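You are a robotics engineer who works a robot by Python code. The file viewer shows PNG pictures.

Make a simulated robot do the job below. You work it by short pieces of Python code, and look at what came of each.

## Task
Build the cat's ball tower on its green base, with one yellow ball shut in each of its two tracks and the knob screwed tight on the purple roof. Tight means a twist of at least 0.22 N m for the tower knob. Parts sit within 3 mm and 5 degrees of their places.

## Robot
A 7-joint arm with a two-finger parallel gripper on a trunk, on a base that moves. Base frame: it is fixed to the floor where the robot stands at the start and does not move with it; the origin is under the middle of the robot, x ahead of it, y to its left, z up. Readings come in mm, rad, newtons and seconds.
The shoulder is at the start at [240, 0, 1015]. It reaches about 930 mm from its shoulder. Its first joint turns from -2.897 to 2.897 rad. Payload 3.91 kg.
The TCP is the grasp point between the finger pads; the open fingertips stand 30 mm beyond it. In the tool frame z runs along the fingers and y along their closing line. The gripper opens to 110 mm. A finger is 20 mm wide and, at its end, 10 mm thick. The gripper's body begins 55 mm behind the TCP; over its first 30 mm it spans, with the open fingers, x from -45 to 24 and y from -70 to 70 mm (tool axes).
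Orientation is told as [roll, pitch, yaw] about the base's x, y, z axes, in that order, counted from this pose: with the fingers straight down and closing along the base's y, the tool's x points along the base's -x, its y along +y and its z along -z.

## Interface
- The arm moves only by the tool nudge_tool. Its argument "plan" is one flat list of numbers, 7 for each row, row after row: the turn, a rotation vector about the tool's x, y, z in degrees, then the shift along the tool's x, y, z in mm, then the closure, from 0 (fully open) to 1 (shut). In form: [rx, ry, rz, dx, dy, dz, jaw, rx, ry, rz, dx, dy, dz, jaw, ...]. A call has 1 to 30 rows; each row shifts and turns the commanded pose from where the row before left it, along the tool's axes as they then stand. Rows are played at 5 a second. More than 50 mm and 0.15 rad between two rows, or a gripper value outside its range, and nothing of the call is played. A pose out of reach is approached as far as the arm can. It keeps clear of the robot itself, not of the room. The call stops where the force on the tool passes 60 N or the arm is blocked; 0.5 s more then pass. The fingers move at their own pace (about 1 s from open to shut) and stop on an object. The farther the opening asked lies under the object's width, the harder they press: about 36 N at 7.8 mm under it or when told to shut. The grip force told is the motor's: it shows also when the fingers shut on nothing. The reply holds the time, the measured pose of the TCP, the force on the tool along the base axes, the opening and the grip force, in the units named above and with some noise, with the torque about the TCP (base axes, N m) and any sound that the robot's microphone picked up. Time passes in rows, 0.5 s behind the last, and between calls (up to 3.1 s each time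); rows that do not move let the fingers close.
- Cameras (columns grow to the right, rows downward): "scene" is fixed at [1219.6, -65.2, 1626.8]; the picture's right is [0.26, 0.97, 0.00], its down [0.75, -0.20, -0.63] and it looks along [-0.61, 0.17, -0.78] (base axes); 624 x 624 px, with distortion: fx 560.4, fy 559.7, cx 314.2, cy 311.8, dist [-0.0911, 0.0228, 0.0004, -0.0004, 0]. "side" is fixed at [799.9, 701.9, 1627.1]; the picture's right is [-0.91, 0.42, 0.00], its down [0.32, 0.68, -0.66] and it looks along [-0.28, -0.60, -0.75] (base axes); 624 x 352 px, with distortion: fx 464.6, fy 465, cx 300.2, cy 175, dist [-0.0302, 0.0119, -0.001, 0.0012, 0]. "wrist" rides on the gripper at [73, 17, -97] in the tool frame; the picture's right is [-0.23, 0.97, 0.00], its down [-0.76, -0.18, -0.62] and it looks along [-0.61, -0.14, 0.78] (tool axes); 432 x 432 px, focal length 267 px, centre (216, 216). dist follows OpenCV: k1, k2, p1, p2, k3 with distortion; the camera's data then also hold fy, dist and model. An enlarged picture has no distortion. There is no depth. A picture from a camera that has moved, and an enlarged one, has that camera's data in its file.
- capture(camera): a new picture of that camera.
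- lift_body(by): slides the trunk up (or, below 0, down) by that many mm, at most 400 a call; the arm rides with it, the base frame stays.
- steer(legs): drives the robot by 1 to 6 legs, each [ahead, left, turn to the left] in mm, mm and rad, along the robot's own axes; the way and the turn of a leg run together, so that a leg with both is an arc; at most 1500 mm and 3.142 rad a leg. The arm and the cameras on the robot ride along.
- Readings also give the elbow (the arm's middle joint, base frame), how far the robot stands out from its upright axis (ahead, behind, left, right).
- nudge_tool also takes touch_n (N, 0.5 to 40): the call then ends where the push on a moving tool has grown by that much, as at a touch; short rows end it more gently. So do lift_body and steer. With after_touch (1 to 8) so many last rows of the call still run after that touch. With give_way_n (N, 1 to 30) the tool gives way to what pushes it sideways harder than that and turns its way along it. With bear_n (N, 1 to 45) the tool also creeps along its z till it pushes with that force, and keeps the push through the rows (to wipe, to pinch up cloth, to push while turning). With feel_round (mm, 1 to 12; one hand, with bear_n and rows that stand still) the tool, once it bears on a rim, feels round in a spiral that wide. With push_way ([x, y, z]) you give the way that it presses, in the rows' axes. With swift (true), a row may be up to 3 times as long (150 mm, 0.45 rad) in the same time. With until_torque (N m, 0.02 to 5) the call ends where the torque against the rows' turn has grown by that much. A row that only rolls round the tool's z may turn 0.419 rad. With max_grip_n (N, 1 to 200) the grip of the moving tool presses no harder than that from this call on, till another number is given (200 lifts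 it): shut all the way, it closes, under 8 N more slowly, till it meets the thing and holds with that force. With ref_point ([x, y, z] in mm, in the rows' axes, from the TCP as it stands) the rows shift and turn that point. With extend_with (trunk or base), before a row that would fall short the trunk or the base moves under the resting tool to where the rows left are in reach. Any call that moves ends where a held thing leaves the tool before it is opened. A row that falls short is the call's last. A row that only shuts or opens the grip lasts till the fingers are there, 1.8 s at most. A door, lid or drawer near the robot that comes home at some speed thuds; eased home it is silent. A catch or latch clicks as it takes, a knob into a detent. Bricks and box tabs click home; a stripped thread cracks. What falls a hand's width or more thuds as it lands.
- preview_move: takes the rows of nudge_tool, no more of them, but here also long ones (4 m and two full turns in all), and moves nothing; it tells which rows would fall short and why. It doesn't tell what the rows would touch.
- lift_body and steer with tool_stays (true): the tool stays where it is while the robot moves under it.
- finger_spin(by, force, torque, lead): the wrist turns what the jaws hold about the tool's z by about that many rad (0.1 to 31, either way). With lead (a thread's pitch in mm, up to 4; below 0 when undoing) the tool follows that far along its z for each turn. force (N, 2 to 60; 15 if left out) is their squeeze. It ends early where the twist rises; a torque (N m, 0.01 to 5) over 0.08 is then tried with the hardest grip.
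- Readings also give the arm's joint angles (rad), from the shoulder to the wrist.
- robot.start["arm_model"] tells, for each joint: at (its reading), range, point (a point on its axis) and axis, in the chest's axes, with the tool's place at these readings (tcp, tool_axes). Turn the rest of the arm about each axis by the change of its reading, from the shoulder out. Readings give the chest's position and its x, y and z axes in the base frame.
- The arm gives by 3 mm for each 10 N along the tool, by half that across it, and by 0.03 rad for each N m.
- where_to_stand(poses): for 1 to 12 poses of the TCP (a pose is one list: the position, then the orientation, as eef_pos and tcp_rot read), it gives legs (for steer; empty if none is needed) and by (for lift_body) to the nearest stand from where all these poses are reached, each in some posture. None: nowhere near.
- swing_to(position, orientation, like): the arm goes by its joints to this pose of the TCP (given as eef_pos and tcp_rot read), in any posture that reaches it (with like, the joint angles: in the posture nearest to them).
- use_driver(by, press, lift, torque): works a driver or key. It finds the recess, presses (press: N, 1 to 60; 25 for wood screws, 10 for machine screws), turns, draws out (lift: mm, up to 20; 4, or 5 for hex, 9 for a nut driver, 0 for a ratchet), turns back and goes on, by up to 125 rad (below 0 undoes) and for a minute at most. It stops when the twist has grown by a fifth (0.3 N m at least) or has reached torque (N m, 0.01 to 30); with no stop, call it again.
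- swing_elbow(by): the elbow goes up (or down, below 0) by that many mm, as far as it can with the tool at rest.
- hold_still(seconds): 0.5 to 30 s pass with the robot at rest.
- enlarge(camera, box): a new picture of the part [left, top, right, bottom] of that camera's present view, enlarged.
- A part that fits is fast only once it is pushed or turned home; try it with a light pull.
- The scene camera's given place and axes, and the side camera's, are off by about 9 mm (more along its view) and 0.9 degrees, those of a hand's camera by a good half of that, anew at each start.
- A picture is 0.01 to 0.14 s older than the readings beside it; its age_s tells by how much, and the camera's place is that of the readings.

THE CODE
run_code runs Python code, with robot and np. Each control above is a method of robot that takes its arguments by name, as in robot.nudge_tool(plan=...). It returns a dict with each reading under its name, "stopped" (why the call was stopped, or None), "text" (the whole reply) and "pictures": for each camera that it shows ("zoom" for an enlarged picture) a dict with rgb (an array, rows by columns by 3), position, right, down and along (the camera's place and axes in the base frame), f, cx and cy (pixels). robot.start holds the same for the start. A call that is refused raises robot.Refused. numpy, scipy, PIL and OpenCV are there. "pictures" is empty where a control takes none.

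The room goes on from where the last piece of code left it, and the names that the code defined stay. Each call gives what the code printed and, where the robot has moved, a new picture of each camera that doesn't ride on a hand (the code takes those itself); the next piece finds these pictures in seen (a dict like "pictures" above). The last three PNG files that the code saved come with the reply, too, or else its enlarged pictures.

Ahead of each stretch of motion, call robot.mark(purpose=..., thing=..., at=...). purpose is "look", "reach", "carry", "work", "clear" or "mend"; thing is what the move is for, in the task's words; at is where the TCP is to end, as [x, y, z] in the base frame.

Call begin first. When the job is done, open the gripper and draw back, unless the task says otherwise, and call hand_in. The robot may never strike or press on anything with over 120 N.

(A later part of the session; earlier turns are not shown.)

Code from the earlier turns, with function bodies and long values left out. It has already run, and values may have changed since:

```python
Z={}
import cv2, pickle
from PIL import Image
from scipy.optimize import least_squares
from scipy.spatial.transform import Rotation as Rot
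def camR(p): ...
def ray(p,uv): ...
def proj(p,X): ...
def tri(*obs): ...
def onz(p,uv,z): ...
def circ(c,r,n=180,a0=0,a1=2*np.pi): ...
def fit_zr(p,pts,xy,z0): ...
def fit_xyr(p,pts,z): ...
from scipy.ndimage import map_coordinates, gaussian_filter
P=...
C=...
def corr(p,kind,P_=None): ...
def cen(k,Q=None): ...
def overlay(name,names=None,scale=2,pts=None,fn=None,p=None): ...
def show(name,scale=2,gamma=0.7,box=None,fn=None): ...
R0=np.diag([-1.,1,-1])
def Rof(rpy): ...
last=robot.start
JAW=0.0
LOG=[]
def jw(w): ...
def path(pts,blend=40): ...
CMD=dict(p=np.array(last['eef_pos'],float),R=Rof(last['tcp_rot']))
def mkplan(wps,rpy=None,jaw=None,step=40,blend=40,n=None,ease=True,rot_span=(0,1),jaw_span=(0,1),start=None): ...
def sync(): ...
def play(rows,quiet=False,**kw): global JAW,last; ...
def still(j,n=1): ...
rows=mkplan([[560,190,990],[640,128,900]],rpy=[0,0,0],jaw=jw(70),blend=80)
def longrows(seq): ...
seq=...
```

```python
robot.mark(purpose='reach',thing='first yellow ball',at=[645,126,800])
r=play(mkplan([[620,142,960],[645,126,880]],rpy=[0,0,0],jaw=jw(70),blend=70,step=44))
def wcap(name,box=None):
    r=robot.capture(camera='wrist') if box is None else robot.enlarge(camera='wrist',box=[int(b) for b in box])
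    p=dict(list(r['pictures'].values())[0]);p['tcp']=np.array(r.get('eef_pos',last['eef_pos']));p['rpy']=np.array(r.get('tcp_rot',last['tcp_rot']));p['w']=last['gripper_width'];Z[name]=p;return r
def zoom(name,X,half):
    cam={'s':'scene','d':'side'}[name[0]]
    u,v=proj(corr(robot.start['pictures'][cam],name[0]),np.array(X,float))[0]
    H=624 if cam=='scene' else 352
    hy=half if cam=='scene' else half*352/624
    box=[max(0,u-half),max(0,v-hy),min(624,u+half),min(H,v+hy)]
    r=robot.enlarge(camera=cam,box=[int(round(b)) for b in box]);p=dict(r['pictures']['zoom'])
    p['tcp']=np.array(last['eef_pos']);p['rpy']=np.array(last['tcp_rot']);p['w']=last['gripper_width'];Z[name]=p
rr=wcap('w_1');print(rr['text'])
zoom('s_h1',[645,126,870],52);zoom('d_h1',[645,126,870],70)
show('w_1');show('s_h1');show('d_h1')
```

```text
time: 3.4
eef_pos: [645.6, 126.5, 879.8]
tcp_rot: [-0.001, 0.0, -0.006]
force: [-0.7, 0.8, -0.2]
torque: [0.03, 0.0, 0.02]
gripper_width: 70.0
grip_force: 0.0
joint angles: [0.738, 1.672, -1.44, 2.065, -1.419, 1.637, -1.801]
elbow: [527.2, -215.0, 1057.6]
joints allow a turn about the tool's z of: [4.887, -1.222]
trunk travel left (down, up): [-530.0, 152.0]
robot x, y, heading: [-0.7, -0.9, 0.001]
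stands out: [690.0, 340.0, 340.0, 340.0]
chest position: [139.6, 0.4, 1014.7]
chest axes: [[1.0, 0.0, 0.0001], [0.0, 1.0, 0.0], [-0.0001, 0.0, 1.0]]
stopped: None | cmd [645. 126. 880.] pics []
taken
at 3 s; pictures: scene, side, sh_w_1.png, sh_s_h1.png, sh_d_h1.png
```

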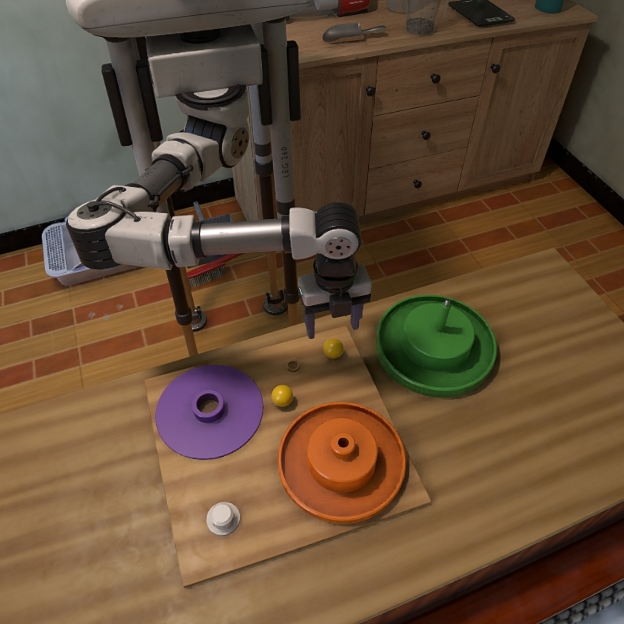

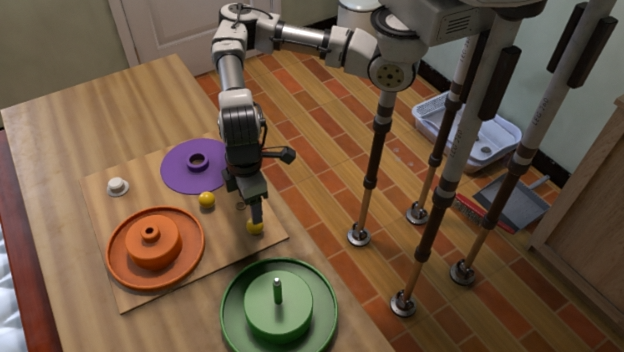

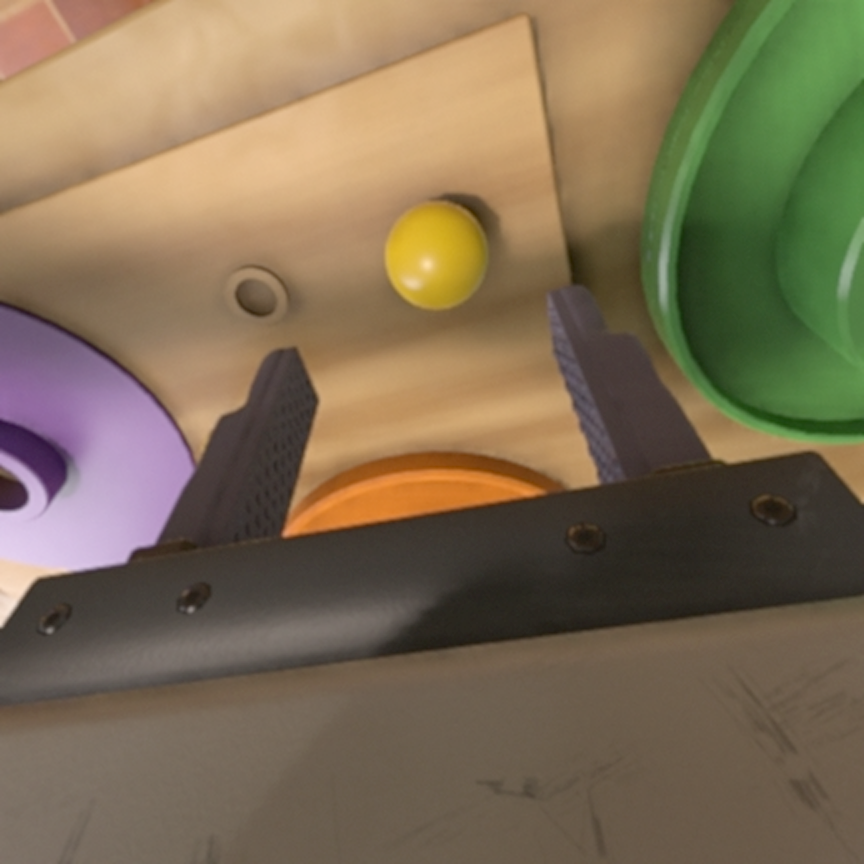

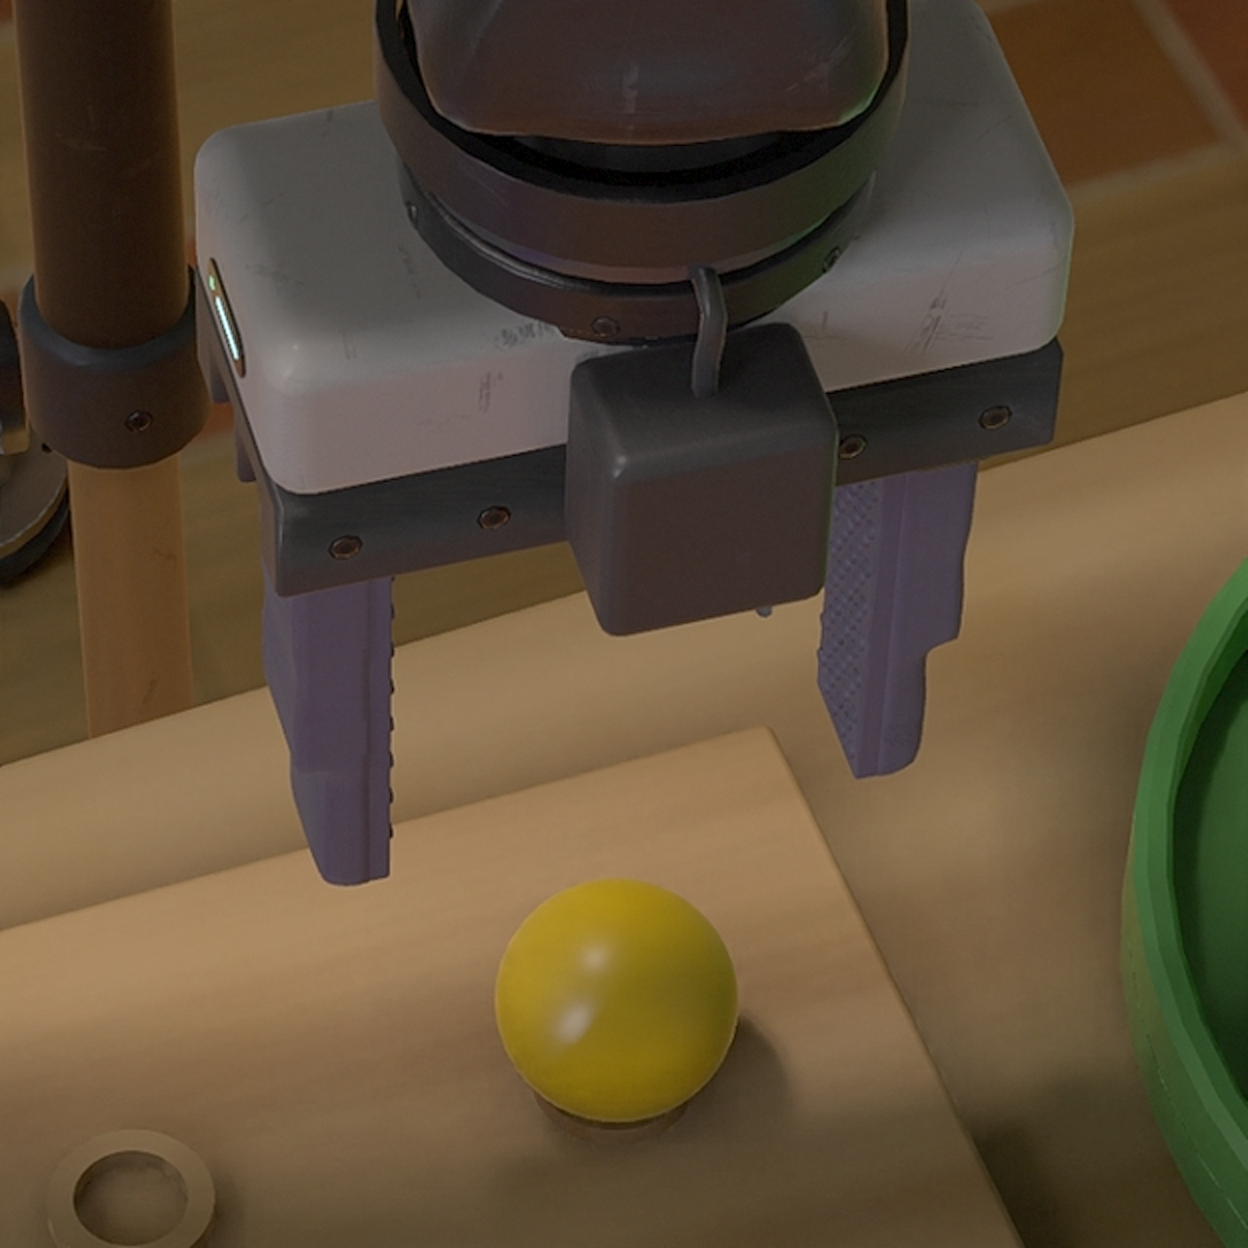

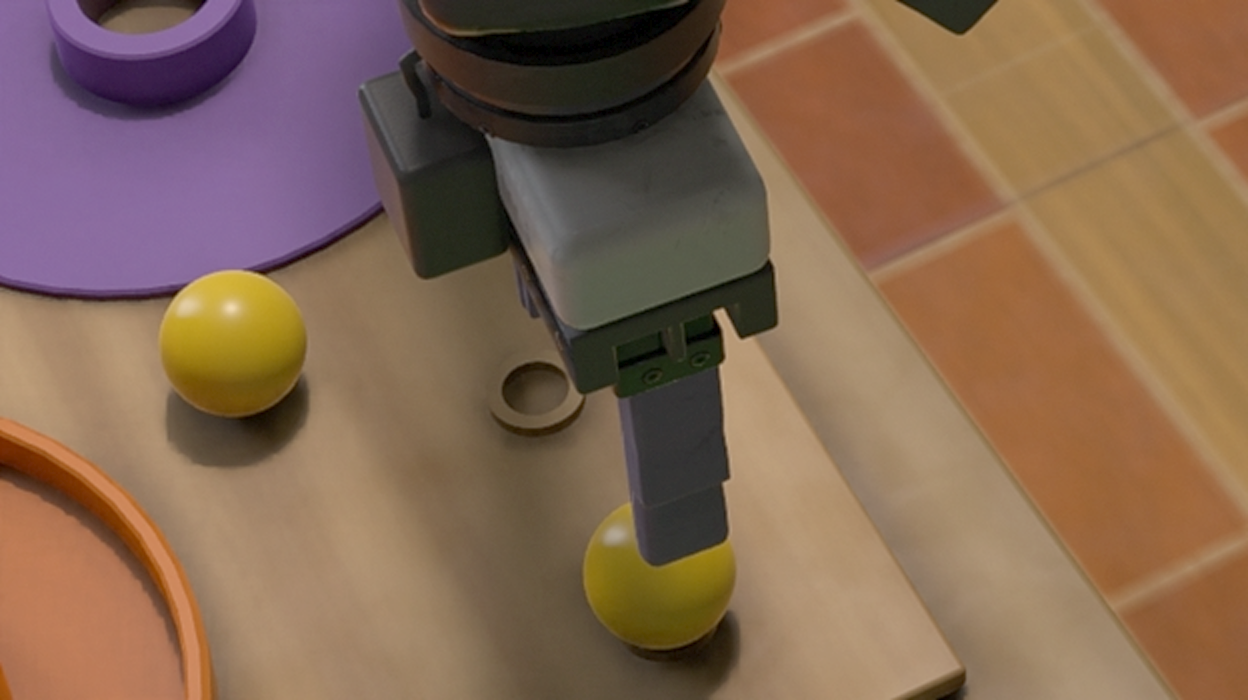

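```python
wcap('w_1a',[100,70,320,290]);wcap('w_1b',[200,0,432,232]);wcap('w_1c',[0,110,220,330])
zoom('d_h1b',[645,140,890],52)
show('w_1a',scale=3,gamma=.8);show('w_1b',scale=2,gamma=.8);show('d_h1b',gamma=.6)
for k in ['w_1','w_1a','w_1b','w_1c']: print(k,{a:b for a,b in Z[k].items() if a!='rgb'})
```

```text
w_1 {'position': array([571.8, 141.5, 976.1]), 'right': array([0.229, 0.973, 0.001]), 'down': array([ 0.761, -0.18 ,  0.623]), 'along': array([ 0.606, -0.142, -0.782]), 'f': 267.3, 'cx': 216.0, 'cy': 216.0, 'age_s': 0.1, 'tcp': array([645.6, 126.5, 879.8]), 'rpy': array([-0.001,  0.   , -0.006]), 'w': 70.0}
w_1a {'position': array([571.8, 141.5, 976.1]), 'right': array([0.229, 0.973, 0.001]), 'down': array([ 0.761, -0.18 ,  0.623]), 'along': array([ 0.606, -0.142, -0.782]), 'f': 524.9, 'cx': 227.8, 'cy': 286.7, 'age_s': 0.1, 'tcp': array([645.6, 126.5, 879.8]), 'rpy': array([-0.001,  0.   , -0.006]), 'w': 70.0}
w_1b {'position': array([571.8, 141.5, 976.1]), 'right': array([0.229, 0.973, 0.001]), 'down': array([ 0.761, -0.18 ,  0.623]), 'along': array([ 0.606, -0.142, -0.782]), 'f': 497.7, 'cx': 29.8, 'cy': 402.2, 'age_s': 0.1, 'tcp': array([645.6, 126.5, 879.8]), 'rpy': array([-0.001,  0.   , -0.006]), 'w': 70.0}
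w_1c {'position': array([571.8, 141.5, 976.1]), 'right': array([0.229, 0.973, 0.001]), 'down': array([ 0.761, -0.18 ,  0.623]), 'along': array([ 0.606, -0.142, -0.782]), 'f': 524.9, 'cx': 424.1, 'cy': 208.1, 'age_s': 0.1, 'tcp': array([645.6, 126.5, 879.8]), 'rpy': array([-0.001,  0.   , -0.006]), 'w': 70.0}
at 3 s; pictures: sh_w_1a.png, sh_w_1b.png, sh_d_h1b.png
```

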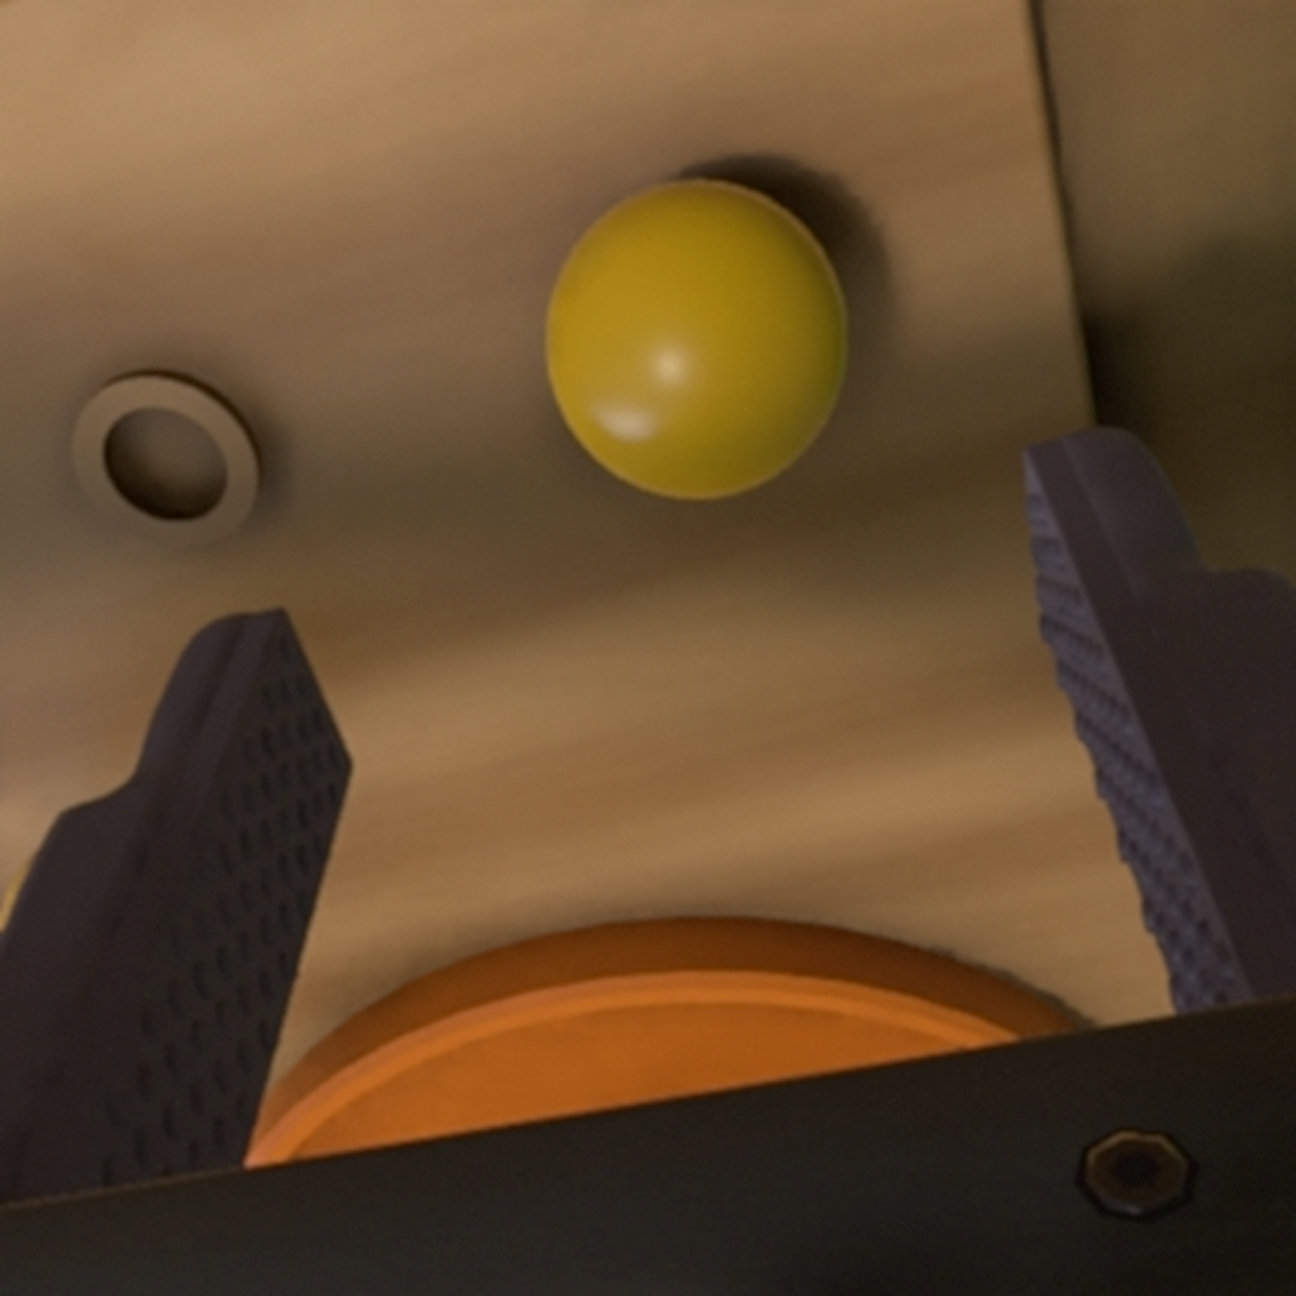

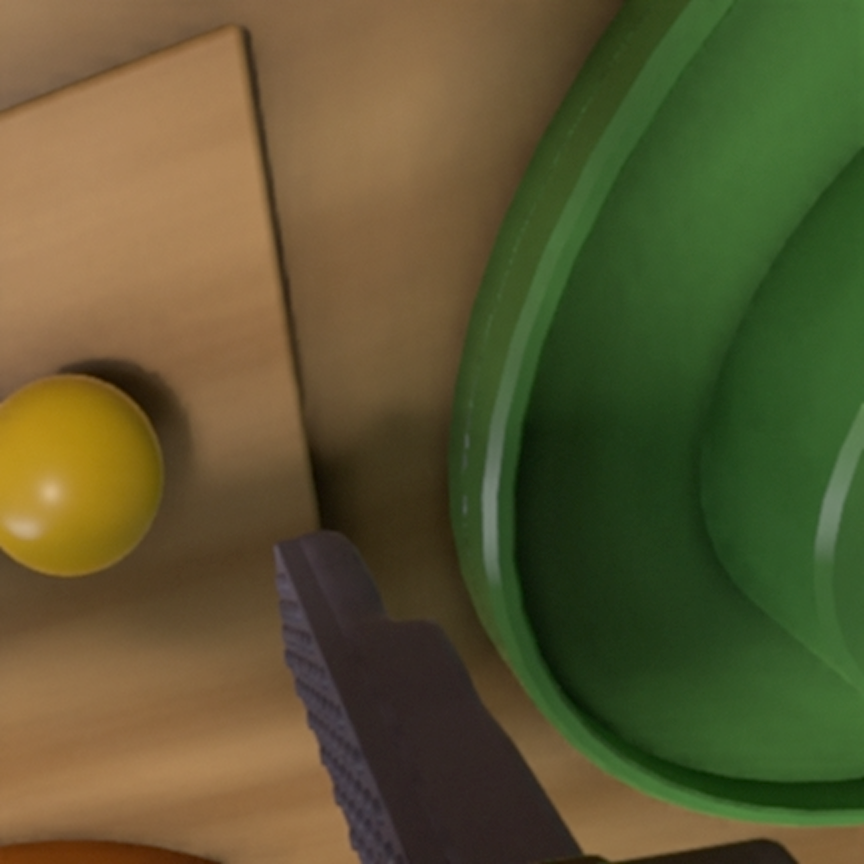

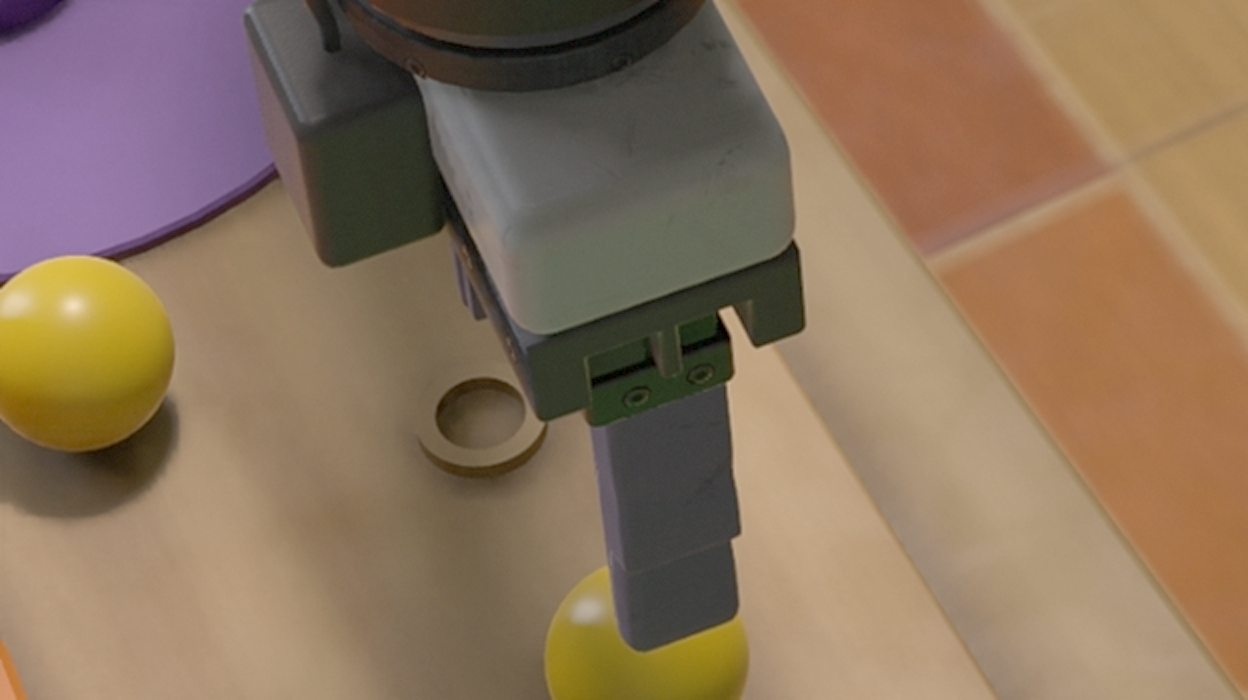

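```python
Z['w_0']=dict(robot.start['pictures']['wrist'],tcp=np.array(robot.start['eef_pos']),rpy=np.array(robot.start['tcp_rot']),w=110.3)
ST={}  # station -> wrist picture
STN={} # picture -> station
def station(i,names):
    ST[i]=Z[f'w_{i}']
    for n in names: STN[n]=i
    for j in range(6): P.setdefault(f't{i}_{j}',0.)
station(0,['w_0','s_hand0']);station(1,['w_1','w_1a','w_1b','w_1c','s_h1','d_h1','d_h1b'])
def mount():
    ts=[];Rs=[]
    for p in ST.values():
        R=Rof(p['rpy']);ts.append(R.T@(p['position']-p['tcp']));Rs.append(R.T@camR(p).T)
    return np.median(ts,0),Rot.from_matrix(np.array(Rs)).mean().as_matrix(),np.array(ts)
MT,MR,ts=mount();print(ts)
def toolpose(i,Q):
    p=ST[i];Rc=Rot.from_matrix(camR(p).T).as_matrix();R=Rc@MR.T;t=p['position']-R@MT
    d=np.array([Q[f't{i}_{j}'] for j in range(6)])
    return t+d[:3],Rot.from_rotvec(np.radians(d[3:])).as_matrix()@R
def cam(name,Q=None):
    Q=Q or P;p=Z[name]
    if name[0]=='w':
        t,R=toolpose(STN[name],Q);p=dict(p);p['position']=t+R@MT;p['right'],p['down'],p['along']=(R@MR).T
    return corr(p,name[0],Q)
P.update(fa=9.5,fd=0.3,fz=30.,sx=24.,sy1=30.,sy2=55.,sz=-62.,qx=6.,qy=22.,qz=-54.)
for k,X in dict(ring=[650,47.4,762.6],cA=[582.5,171.3,756],cB=[610.6,-223.4,761],cC=[990,-195,760],cD=[960,200,756]).items():
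    P[k+'x'],P[k+'y']=X[:2]
P['ringz']=762.6;P['board']=758.
def feat(f,name,Q):
    if f=='ring': return np.array([Q['ringx'],Q['ringy'],Q['ringz']])
    if f in('cA','cB','cC','cD'): return np.array([Q[f+'x'],Q[f+'y'],Q['board']])
    if isinstance(f,str): return cen(f,Q)
    i=STN[name];t,R=toolpose(i,Q);w=ST[i]['w']
    if f[0]=='tip': x=[f[1]*Q['fa'],f[2]*(w/2+Q['fd']),Q['fz']]
    if f[0]=='scr': x=[f[1]*Q['sx'],np.sign(f[2])*Q[f'sy{abs(f[2])}'],Q['sz']]
    if f[0]=='q': x=[f[1]*Q['qx'],f[2]*(w/2+Q['qy']),Q['qz']]
    return t+R@np.array(x)
PTS=[]
def addp(name,sc,L,sig=1.):
    for f,uv in L: PTS.append((name,f,np.array(uv)/sc,sig))
addp('s_h1',2,[(('tip',-1,-1),(389,876)),(('tip',-1,1),(857,778)),(('tip',1,1),(818,682)),(('scr',-1,-2),(345,547)),(('scr',-1,-1),(494,517)),(('scr',-1,1),(851,446)),(('scr',-1,2),(995,417))])
addp('s_hand0',1,[(('tip',-1,1),(320,551)),(('tip',1,1),(300,525))],2)
addp('w_1a',3,[(('tip',1,-1),(283,607)),(('tip',-1,-1),(354,766)),(('tip',1,1),(1023,450))])
addp('w_0',2,[(('tip',-1,-1),(258,409)),(('tip',1,1),(623,277)),(('tip',-1,1),(624,333))],1.5)
addp('w_1',2,[(('scr',1,-2),(55,619)),(('scr',1,-1),(194,598)),(('scr',1,1),(585.5,538)),(('scr',1,2),(773,510))],.7)
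addp('d_h1b',2,[(('q',-1,1),(637,398)),(('q',1,1),(701,374))])
addp('w_1a',3,[('ring',(166,463))]);addp('s_ba',1,[('ring',(206,279.5)),('cA',(536,35))]);addp('d_h1b',2,[('ring',(481,414))])
addp('w_1b',2,[('cA',(240,26))],1.5);addp('d_h1',2,[('cA',(962,669))],1.5)
addp('s_pu',1,[('cB',(2,167))],1.5);addp('d_pu',1,[('cB',(329,9))],1.5)
addp('s_post',1,[('g_stud',(370,150))],1.5);addp('d_post',1,[('g_stud',(305.5,82))],1.5)
# edges
EDG={}
def edge_search(p,uv,nrm,W,sig=1.0):
    im=gaussian_filter(p['rgb'].astype(float)**.6,(sig,sig,0));H,Wd=im.shape[:2]
    s=np.arange(-W,W+.01,.25);out=[];st=[]
    for a,n in zip(uv,nrm):
        q=a[None]+s[:,None]*n[None]
        if q.min()<3 or q[:,0].max()>Wd-3 or q[:,1].max()>H-3: continue
        v=np.stack([map_coordinates(im[...,c],[q[:,1]-.5,q[:,0]-.5],order=1) for c in range(3)],1)
        g=np.linalg.norm(gaussian_filter(np.gradient(v,axis=0),(2,0)),axis=1);k=g.argmax()
        if 2<k<len(s)-3: out.append(q[k]);st.append(g[k])
    out=np.array(out).reshape(-1,2);st=np.array(st)
    return out[st>.035] if len(st) else out
def wmask(name,uv):
    if name[0]!='w' : return np.ones(len(uv),bool)
    p=cam(name);t,R=toolpose(STN[name],P);w=ST[STN[name]]['w'];ok=np.ones(len(uv),bool)
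    bx=[(-12,12,w/2-2,w/2+13,8,32),(-12,12,-w/2-13,-w/2+2,8,32),(-14,14,w/2-2,w/2+20,-56,12),(-14,14,-w/2-20,-w/2+2,-56,12),(-45,26,-72,72,-125,-53)]
    for b in bx:
        X=np.array([[x,y,z] for x in b[:2] for y in b[2:4] for z in b[4:]])@R.T+t
        h=cv2.convexHull(proj(p,X).astype(np.float32))
        ok&=np.array([cv2.pointPolygonTest(h,(float(u),float(v)),False)<0 for u,v in uv],bool)
    return ok
def adde(name,k,arc=(-180,180),Wmm=1.0,n=60):
    # arc in degrees from the direction toward the camera
    p=cam(name)
    if k[0]=='b':
        c=bcen(k,P);d=c-p['position'];D=np.linalg.norm(d);d/=D
        e1=np.cross(d,[0,0,1]);e1/=np.linalg.norm(e1);e2=np.cross(d,e1);a=np.radians(np.linspace(*arc,n,endpoint=False))
        X=c+P['br']/np.sqrt(1-(P['br']/D)**2)*(np.cos(a)[:,None]*e2+np.sin(a)[:,None]*e1)
    else:
        c=cen(k);d=p['position']-c;a0=np.arctan2(d[1],d[0]);X=circ(c,P[k+'_r'],n,a0+np.radians(arc[0]),a0+np.radians(arc[1]))
    uv=proj(p,X);tg=np.gradient(uv,axis=0);tg/=np.linalg.norm(tg,axis=1)[:,None];nr=np.c_[-tg[:,1],tg[:,0]]
    ok=wmask(name,uv)&(((X-p['position'])@p['along'])>20)
    s=p['f']/((c-p['position'])@p['along'])
    e=edge_search(p,uv[ok],nr[ok],max(2.,Wmm*s))
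    if len(e)>=4: EDG[(name,k)]=e
    else: EDG.pop((name,k),None)
def bcen(k,Q): return np.array([Q[k+'x'],Q[k+'y'],Q.get(k+'z',Q['bz'])])
def eres(p,k,e,Q):
    d=np.c_[(e[:,0]-p['cx'])/p['f'],(e[:,1]-p['cy'])/p['f'],np.ones(len(e))]@camR(p)
    if k[0]=='b':
        c=bcen(k,Q)-p['position'];d/=np.linalg.norm(d,axis=1)[:,None]
        return (np.linalg.norm(np.cross(d,c),axis=1)-Q['br'])*p['f']/np.linalg.norm(c)
    c=cen(k,Q);X=p['position']+d*((c[2]-p['position'][2])/d[:,2])[:,None]
    v=X-c;rr=np.linalg.norm(v,axis=1);u=v/rr[:,None];Y=c+u*Q[k+'_r']
    a=proj(p,Y);b=proj(p,Y+np.c_[-u[:,1],u[:,0],0*rr]*.01);t=b-a;t/=np.linalg.norm(t,axis=1)[:,None]
    return (e-a)[:,0]*t[:,1]-(e-a)[:,1]*t[:,0]
PRI={'fa':(9.7,.5),'fd':(.3,.5),'fz':(30,.2),'sx':(24,1),'qy':(22,5),'qz':(-54,5)}
for c,s in (('s',1),('d',1),('w',.55)):
    for i in range(6): PRI[f'{c}{i}']=(0,[5,5,9,.6,.6,.6][i]*s)
EQ=[('g_postbot_z','g_hubflat_z'),('g_postbot_r','g_postch_r'),('g_hubch_r','g_hubbot_r'),('o_hole_z','o_neckflat_z'),('o_neckbot_z','o_hubflat_z'),('o_neckch_r','o_neckbot_r'),('o_hubch_r','o_hubbot_r'),('p_colch_r','p_colbot_r')]
def resid(Q,P0,rep=False):
    out=[];cams={}
    def gc(n):
        if n not in cams: cams[n]=cam(n,Q)
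        return cams[n]
    for n,f,uv,s in PTS:
        r=(proj(gc(n),feat(f,n,Q))[0]-uv);out.append(r/s)
        if rep and np.abs(r).max()>1.5*s: print(n,f,r)
    for (n,k),e in EDG.items():
        r=eres(gc(n),k,e,Q);rr=np.sign(r)*np.sqrt(np.log1p((r/.6)**2))*.6
        out.append(rr/.5*np.sqrt(min(1,8/len(e))))
        if rep and np.median(np.abs(r))>.45: print(n,k,len(e),np.median(r).round(2),np.median(np.abs(r)).round(2))
    out.append([(Q[a]-Q[b])/.05 for a,b in EQ])
    pr=[]
    for k in Q:
        if k in PRI: pr.append((Q[k]-PRI[k][0])/PRI[k][1])
        elif k[0]=='t' and k[1].isdigit(): pr.append(Q[k]/(.3 if int(k[-1])<3 else .08))
        else: pr.append((Q[k]-P0[k])/60)
    out.append(pr)
    return np.concatenate(out)
def solve(nfev=15):
    ks=list(P);P0=dict(P)
    s=least_squares(lambda x:resid(dict(zip(ks,x)),P0),[P[k] for k in ks],max_nfev=nfev,x_scale='jac')
    P.update(zip(ks,map(float,s.x)));resid(P,P0,True)
    global SD;SD=dict(zip(ks,np.sqrt(np.diag(np.linalg.inv(s.jac.T@s.jac)))));print('cost',s.cost)
def rp(ks=None): print(', '.join(f'{k}={P[k]:.2f}({SD[k]:.2f})' for k in (ks or [k for k in P if not(k[0]=='t' and k[1].isdigit())])))
addp('s_or',1,[('o_hole',(313.5,222.5))],2);addp('d_or',1,[('o_hole',(295.5,112.5))],2)
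addp('s_pu',1,[('p_hole',(303.5,276))],2);addp('d_pu',1,[('p_hole',(260,98.5))],2)
addp('s_kn',1,[('k_top',(287,256))],2);addp('d_kn',1,[('k_top',(280,139))],2)
for n,k in [('s_ba','b1'),('s_ba','b2'),('d_pu','b1'),('d_pu','b2')]: adde(n,k,Wmm=4)
old=dict(P);solve();rp([k for k in P if SD[k]<30 and k[0]!='t'])
```

```text
[[ 72.911  14.731 -96.442]
 [ 73.889  14.461 -96.315]]
w_0 ('tip', -1, 1) [0.57  2.768]
d_pu b2 59 -0.06 0.62
cost 23.912896248011474
gx=668.27(0.71), gy=329.05(0.71), ox=853.85(1.14), oy=83.75(0.86), px=701.29(1.48), py=-113.34(1.15), kx=900.53(1.02), ky=-121.09(1.04), b1x=641.07(0.55), b1y=131.27(0.41), b2x=716.70(0.58), b2y=15.91(0.55), bz=786.79(0.83), br=18.93(0.07), g_stud_z=897.11(0.91), o_hole_z=836.23(1.90), o_neckflat_z=836.23(1.90), p_hole_z=791.86(2.30), k_top_z=795.29(1.58), s0=0.96(2.05), s1=3.02(2.77), s2=-10.78(2.73), s3=-0.74(0.16), s4=-0.06(0.12), s5=0.24(0.08), d0=5.76(3.07), d1=-2.87(3.56), d2=-8.98(3.48), d3=0.05(0.19), d4=0.07(0.17), d5=-0.07(0.15), w0=3.38(0.32), w1=3.43(0.52), w2=-8.31(0.75), w3=0.06(0.19), w4=-0.17(0.14), w5=-0.23(0.11), fa=9.50(0.14), fd=0.79(0.17), fz=30.03(0.20), sx=23.27(0.50), sy1=25.19(0.15), sy2=45.90(0.22), sz=-63.78(0.66), qx=5.55(0.23), qy=19.28(2.25), qz=-51.96(2.34), ringx=647.30(0.52), ringy=51.58(0.53), cAx=579.54(0.62), cAy=176.10(0.49), cBx=606.82(1.12), cBy=-221.09(1.41), ringz=771.20(0.85), board=766.23(1.12)
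at 3 s; pictures: none, as the robot has not moved
```

```python
for k in C:
    if k in('g_stud','o_hole','o_neckflat','p_hole','k_top'): continue
    ref={'g':'g_stud','o':'o_hole','p':'p_hole','k':'k_top'}[C[k][0]]
    P[k+'_z']+=P[ref+'_z']-old[ref+'_z']
def fixed_edges(W=1.0):
    for n,k in [('s_ba','b1'),('s_ba','b2'),('d_pu','b1'),('d_h1','b2'),('s_h1','b1'),('w_1a','b1')]: adde(n,k,Wmm=1.5*W)
    for n in ['s_base','d_base']:
        adde(n,'g_hubch',(-80,80),.8*W);adde(n,'g_hubflat',(120,240),1.2*W);adde(n,'g_hubbot',(-70,70),1.5*W)
    for n in ['s_post','d_post']:
        adde(n,'g_stud',Wmm=.5*W);adde(n,'g_postch',(-110,110),.7*W);adde(n,'g_postbot',(-70,70),1*W)
    for n in ['s_or','d_or']:
        adde(n,'o_hole',Wmm=1.5*W);adde(n,'o_neckch',(-80,80),.8*W);adde(n,'o_neckbot',(-70,70),W);adde(n,'o_hubch',(-80,80),.8*W);adde(n,'o_hubbot',(-70,70),1.5*W)
    for n in ['s_pu','d_pu']:
        adde(n,'p_hole',Wmm=1.5*W);adde(n,'p_colch',(-80,80),W);adde(n,'p_colbot',(-70,70),1.5*W);adde(n,'p_disc',(90,270),2.5*W)
    for n in ['s_kn','d_kn']:
        adde(n,'k_top',Wmm=W);adde(n,'k_ch',(-80,80),.8*W);adde(n,'k_fl',(80,125),W)
    adde('s_kn','k_fl',(80,280),W)
fixed_edges(1.3);solve();fixed_edges();solve();rp([k for k in P if SD[k]<30 and k[0]!='t'])
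def overlay(name,names=None,scale=2,fn=None,gamma=.8,extra=None):
    p=cam(name)
    im=(255*(cv2.resize(p['rgb'],None,fx=scale,fy=scale,interpolation=cv2.INTER_CUBIC)/255.)**gamma).astype(np.uint8).copy()
    def dots(uv,col,r=1):
        for u,v in uv:
            if abs(u)<5000 and abs(v)<5000: cv2.circle(im,(int(u*scale),int(v*scale)),r,col,-1)
    for k in (names if names is not None else C):
        X=circ(cen(k),P[k+'_r'],int(40+P[k+'_r']));X=X[(X-p['position'])@p['along']>10]
        if len(X): dots(proj(p,X),(0,255,255))
    for (n,k),e in EDG.items():
        if n==name: dots(e,(255,0,0))
    if extra is not None: dots(proj(p,extra),(255,255,0))
    Image.fromarray(im).save(fn or f'ov_{name}.png')
overlay('w_1',scale=3);overlay('s_post');overlay('s_pu')
```

```text
w_0 ('tip', -1, 1) [0.848 2.782]
d_pu b1 57 -0.24 0.52
d_pu b2 59 -0.16 0.67
d_h1 b2 60 0.01 0.52
d_post g_postbot 50 -0.02 0.63
cost 103.51879612817145
w_0 ('tip', -1, 1) [0.885 2.771]
d_pu b1 52 -0.25 0.49
d_pu b2 59 -0.19 0.66
d_h1 b2 59 0.07 0.47
w_1a b1 60 0.47 0.54
d_post g_postbot 49 0.03 0.55
d_pu p_colch 55 0.48 0.48
cost 88.65872259606489
gx=669.46(0.45), gy=328.66(0.49), ox=854.37(0.61), oy=83.54(0.48), px=701.91(0.59), py=-113.55(0.67), kx=900.93(0.77), ky=-121.58(0.75), b1x=642.02(0.39), b1y=130.95(0.33), b2x=717.48(0.48), b2y=15.66(0.46), bz=787.88(0.56), br=18.94(0.05), g_hubflat_z=815.73(0.59), g_hubflat_r=63.90(0.17), g_hubch_z=813.92(0.65), g_hubch_r=66.09(0.22), g_hubbot_z=772.55(0.70), g_hubbot_r=66.09(0.22), g_postch_z=884.78(0.52), g_postch_r=8.02(0.04), g_postbot_z=815.73(0.59), g_postbot_r=8.02(0.05), g_stud_z=898.86(0.52), g_stud_r=3.02(0.03), o_hole_z=836.72(0.57), o_hole_r=8.53(0.07), o_neckflat_z=836.72(0.57), o_neckch_z=834.57(0.64), o_neckch_r=18.97(0.15), o_neckbot_z=816.82(0.66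), o_neckbot_r=18.97(0.15), o_hubflat_z=816.82(0.67), o_hubch_z=814.45(0.66), o_hubch_r=55.88(0.18), o_hubbot_z=772.71(0.68), o_hubbot_r=55.88(0.18), p_hole_z=792.62(0.66), p_hole_r=19.53(0.08), p_colch_z=791.59(0.71), p_colch_r=27.90(0.17), p_colbot_z=772.47(0.78), p_colbot_r=27.89(0.17), p_disc_z=771.35(0.83), p_disc_r=94.91(0.31), k_top_z=795.23(0.63), k_top_r=14.00(0.05), k_ch_z=791.06(0.65), k_ch_r=17.96(0.09), k_fl_z=773.11(0.71), k_fl_r=26.00(0.09), s0=0.88(1.09), s1=1.21(1.36), s2=-12.36(1.97), s3=-0.64(0.08), s4=-0.06(0.06), s5=0.24(0.06), d0=3.82(1.21), d1=-2.76(1.00), d2=-7.30(1.99), d3=0.01(0.05), d4=0.04(0.07), d5=0.00(0.06), w0=3.59(0.29), w1=3.63(0.44), w2=-8.06(0.63), w3=-0.02(0.17), w4=-0.08(0.13), w5=-0.18(0.11), fa=9.49(0.14), fd=0.80(0.15), fz=30.02(0.20), sx=22.92(0.44), sy1=25.25(0.14), sy2=45.99(0.20), sz=-63.59(0.56), qx=5.58(0.23), qy=15.14(1.44), qz=-48.06(1.65), ringx=647.71(0.49), ringy=51.17(0.45), cAx=579.89(0.57), cAy=175.80(0.43), cBx=607.31(1.02), cBy=-221.66(1.06), ringz=771.55(0.72), board=766.59(0.91)
at 3 s; pictures: ov_w_1.png, ov_s_post.png, ov_s_pu.png
```

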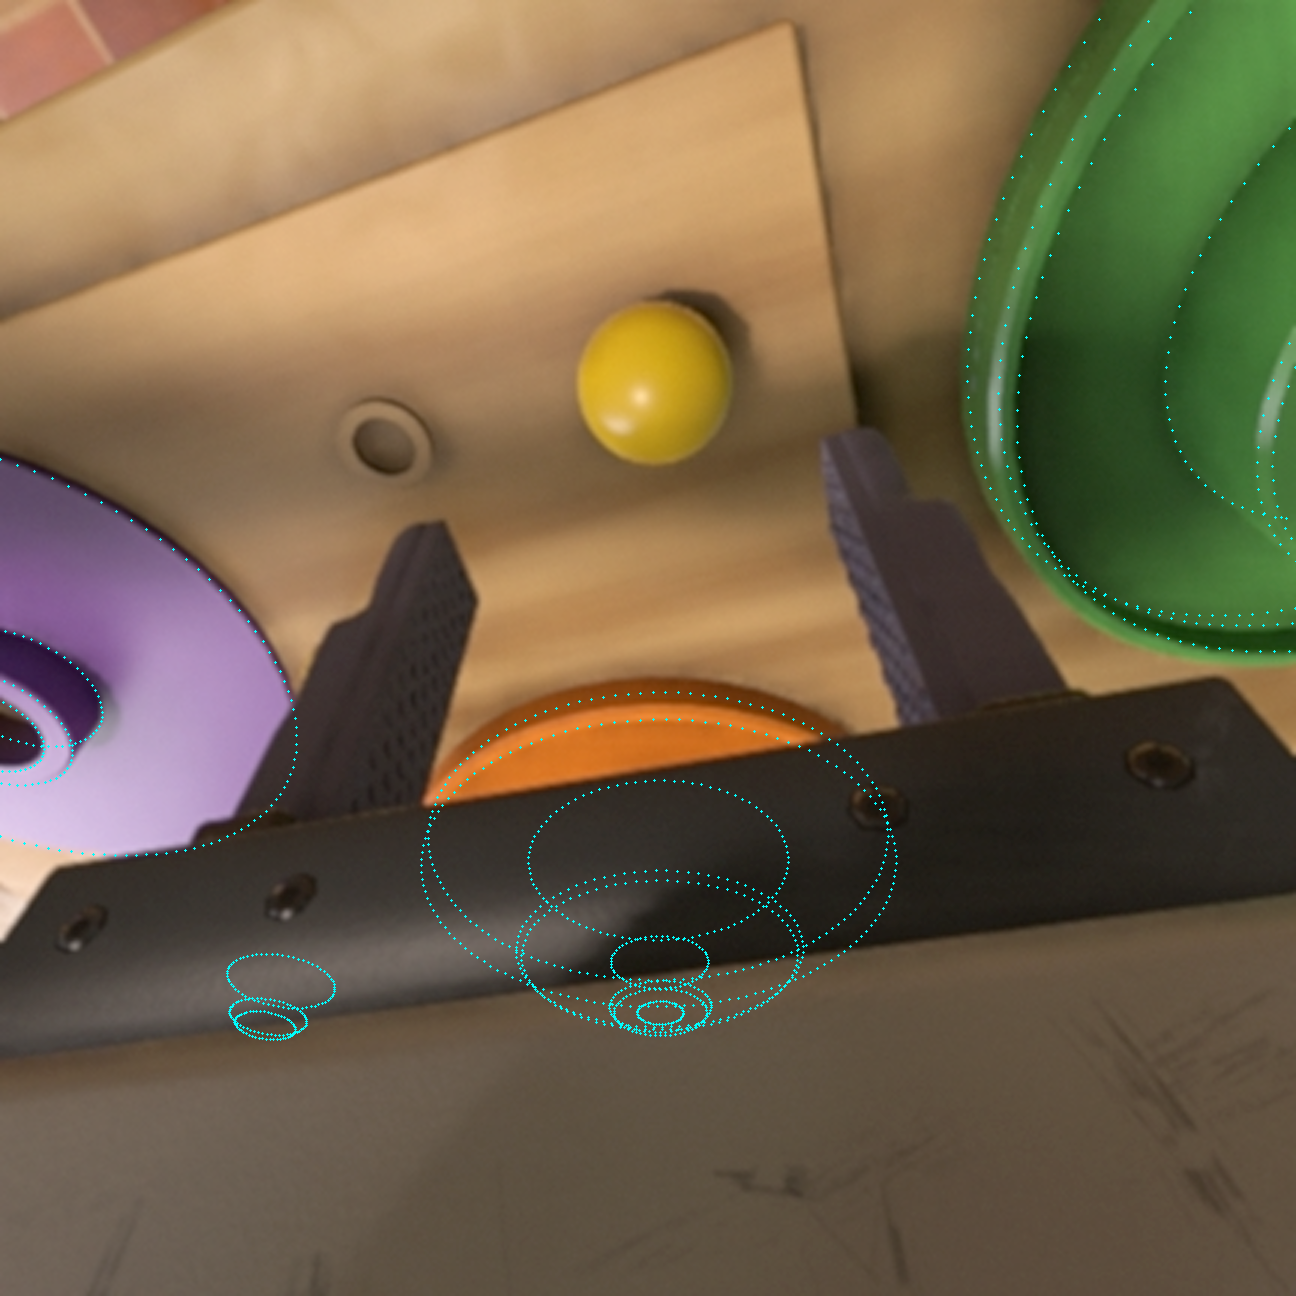

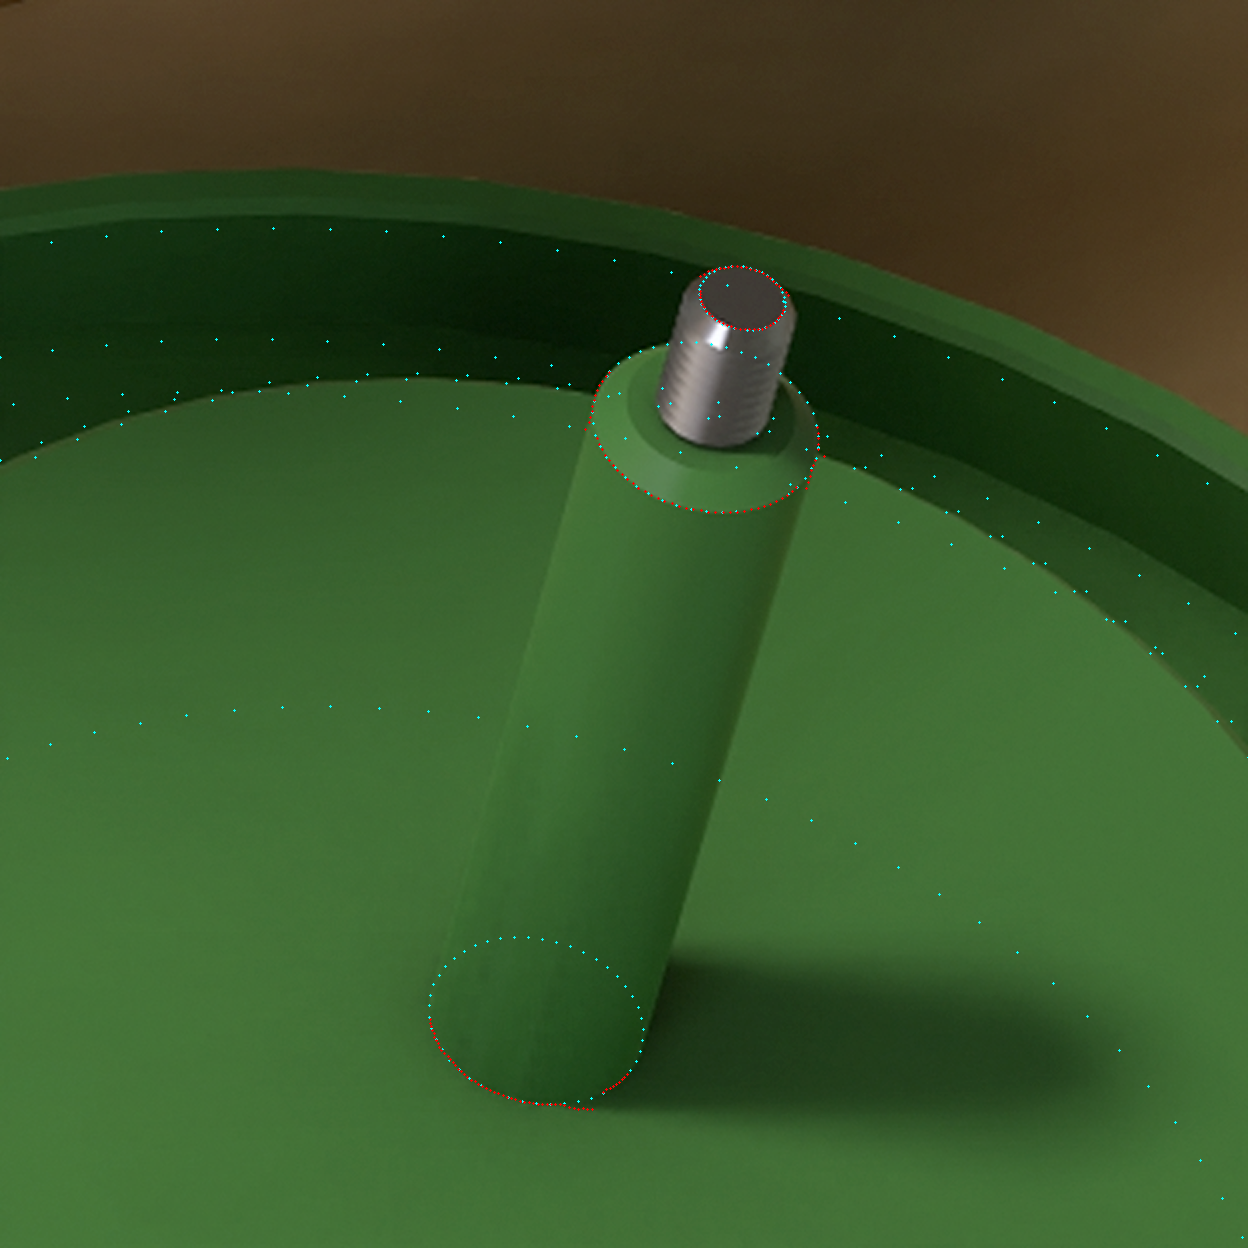

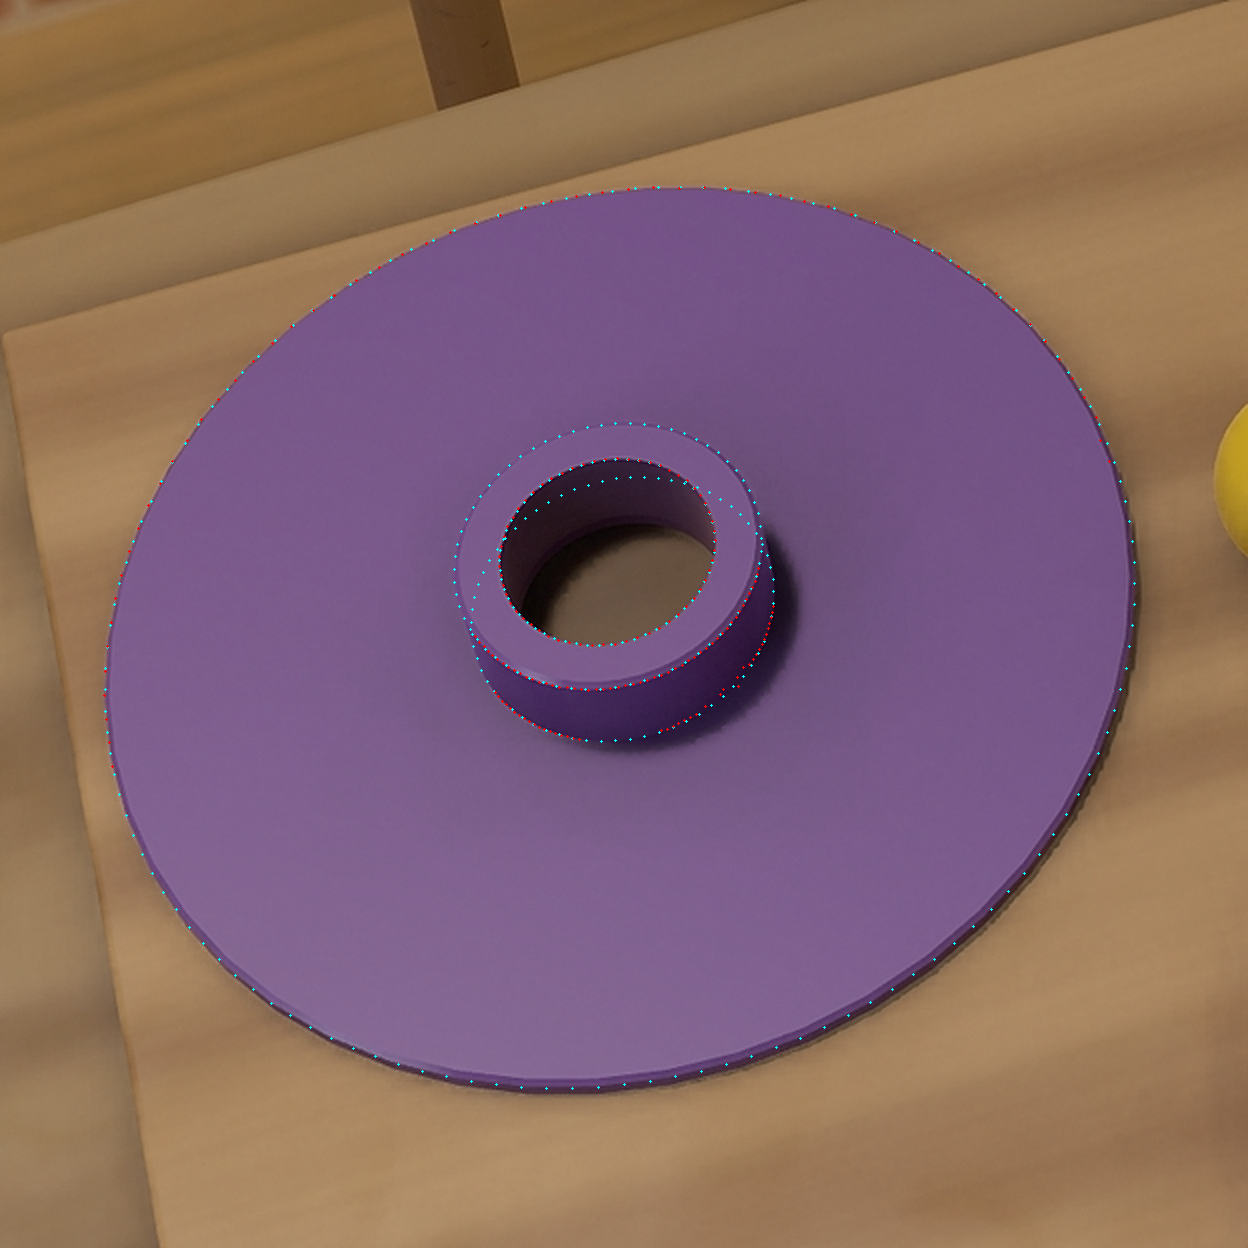

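```python
robot.mark(purpose='reach',thing='first yellow ball',at=[642,131,809])
rows=mkplan([[642,131,845],[642,131,809]],rpy=[0,0,0],jaw=jw(60),blend=20,step=24)
r=play(rows+still(1.0),max_grip_n=15)
wcap('w_2');station(2,['w_2']);show('w_2')
```

```text
time: 6.4
eef_pos: [641.6, 130.2, 809.0]
tcp_rot: [-0.001, 0.001, 0.0]
force: [-0.1, -0.4, 0.6]
torque: [0.0, 0.0, -0.01]
gripper_width: 36.8
grip_force: 13.8
joint angles: [0.728, 1.593, -1.585, 2.087, -1.557, 1.55, -1.782]
elbow: [533.1, -211.1, 1020.9]
joints allow a turn about the tool's z of: [4.712, -1.222]
trunk travel left (down, up): [-530.0, 152.0]
robot x, y, heading: [-0.7, -0.9, 0.001]
stands out: [687.0, 340.0, 340.0, 340.0]
chest position: [139.7, 0.4, 1014.7]
chest axes: [[1.0, 0.0, 0.0], [0.0, 1.0, 0.0], [0.0, 0.0, 1.0]]
stopped: None | cmd [642. 131. 809.] pics []
at 6 s; pictures: scene, side, sh_w_2.png
```

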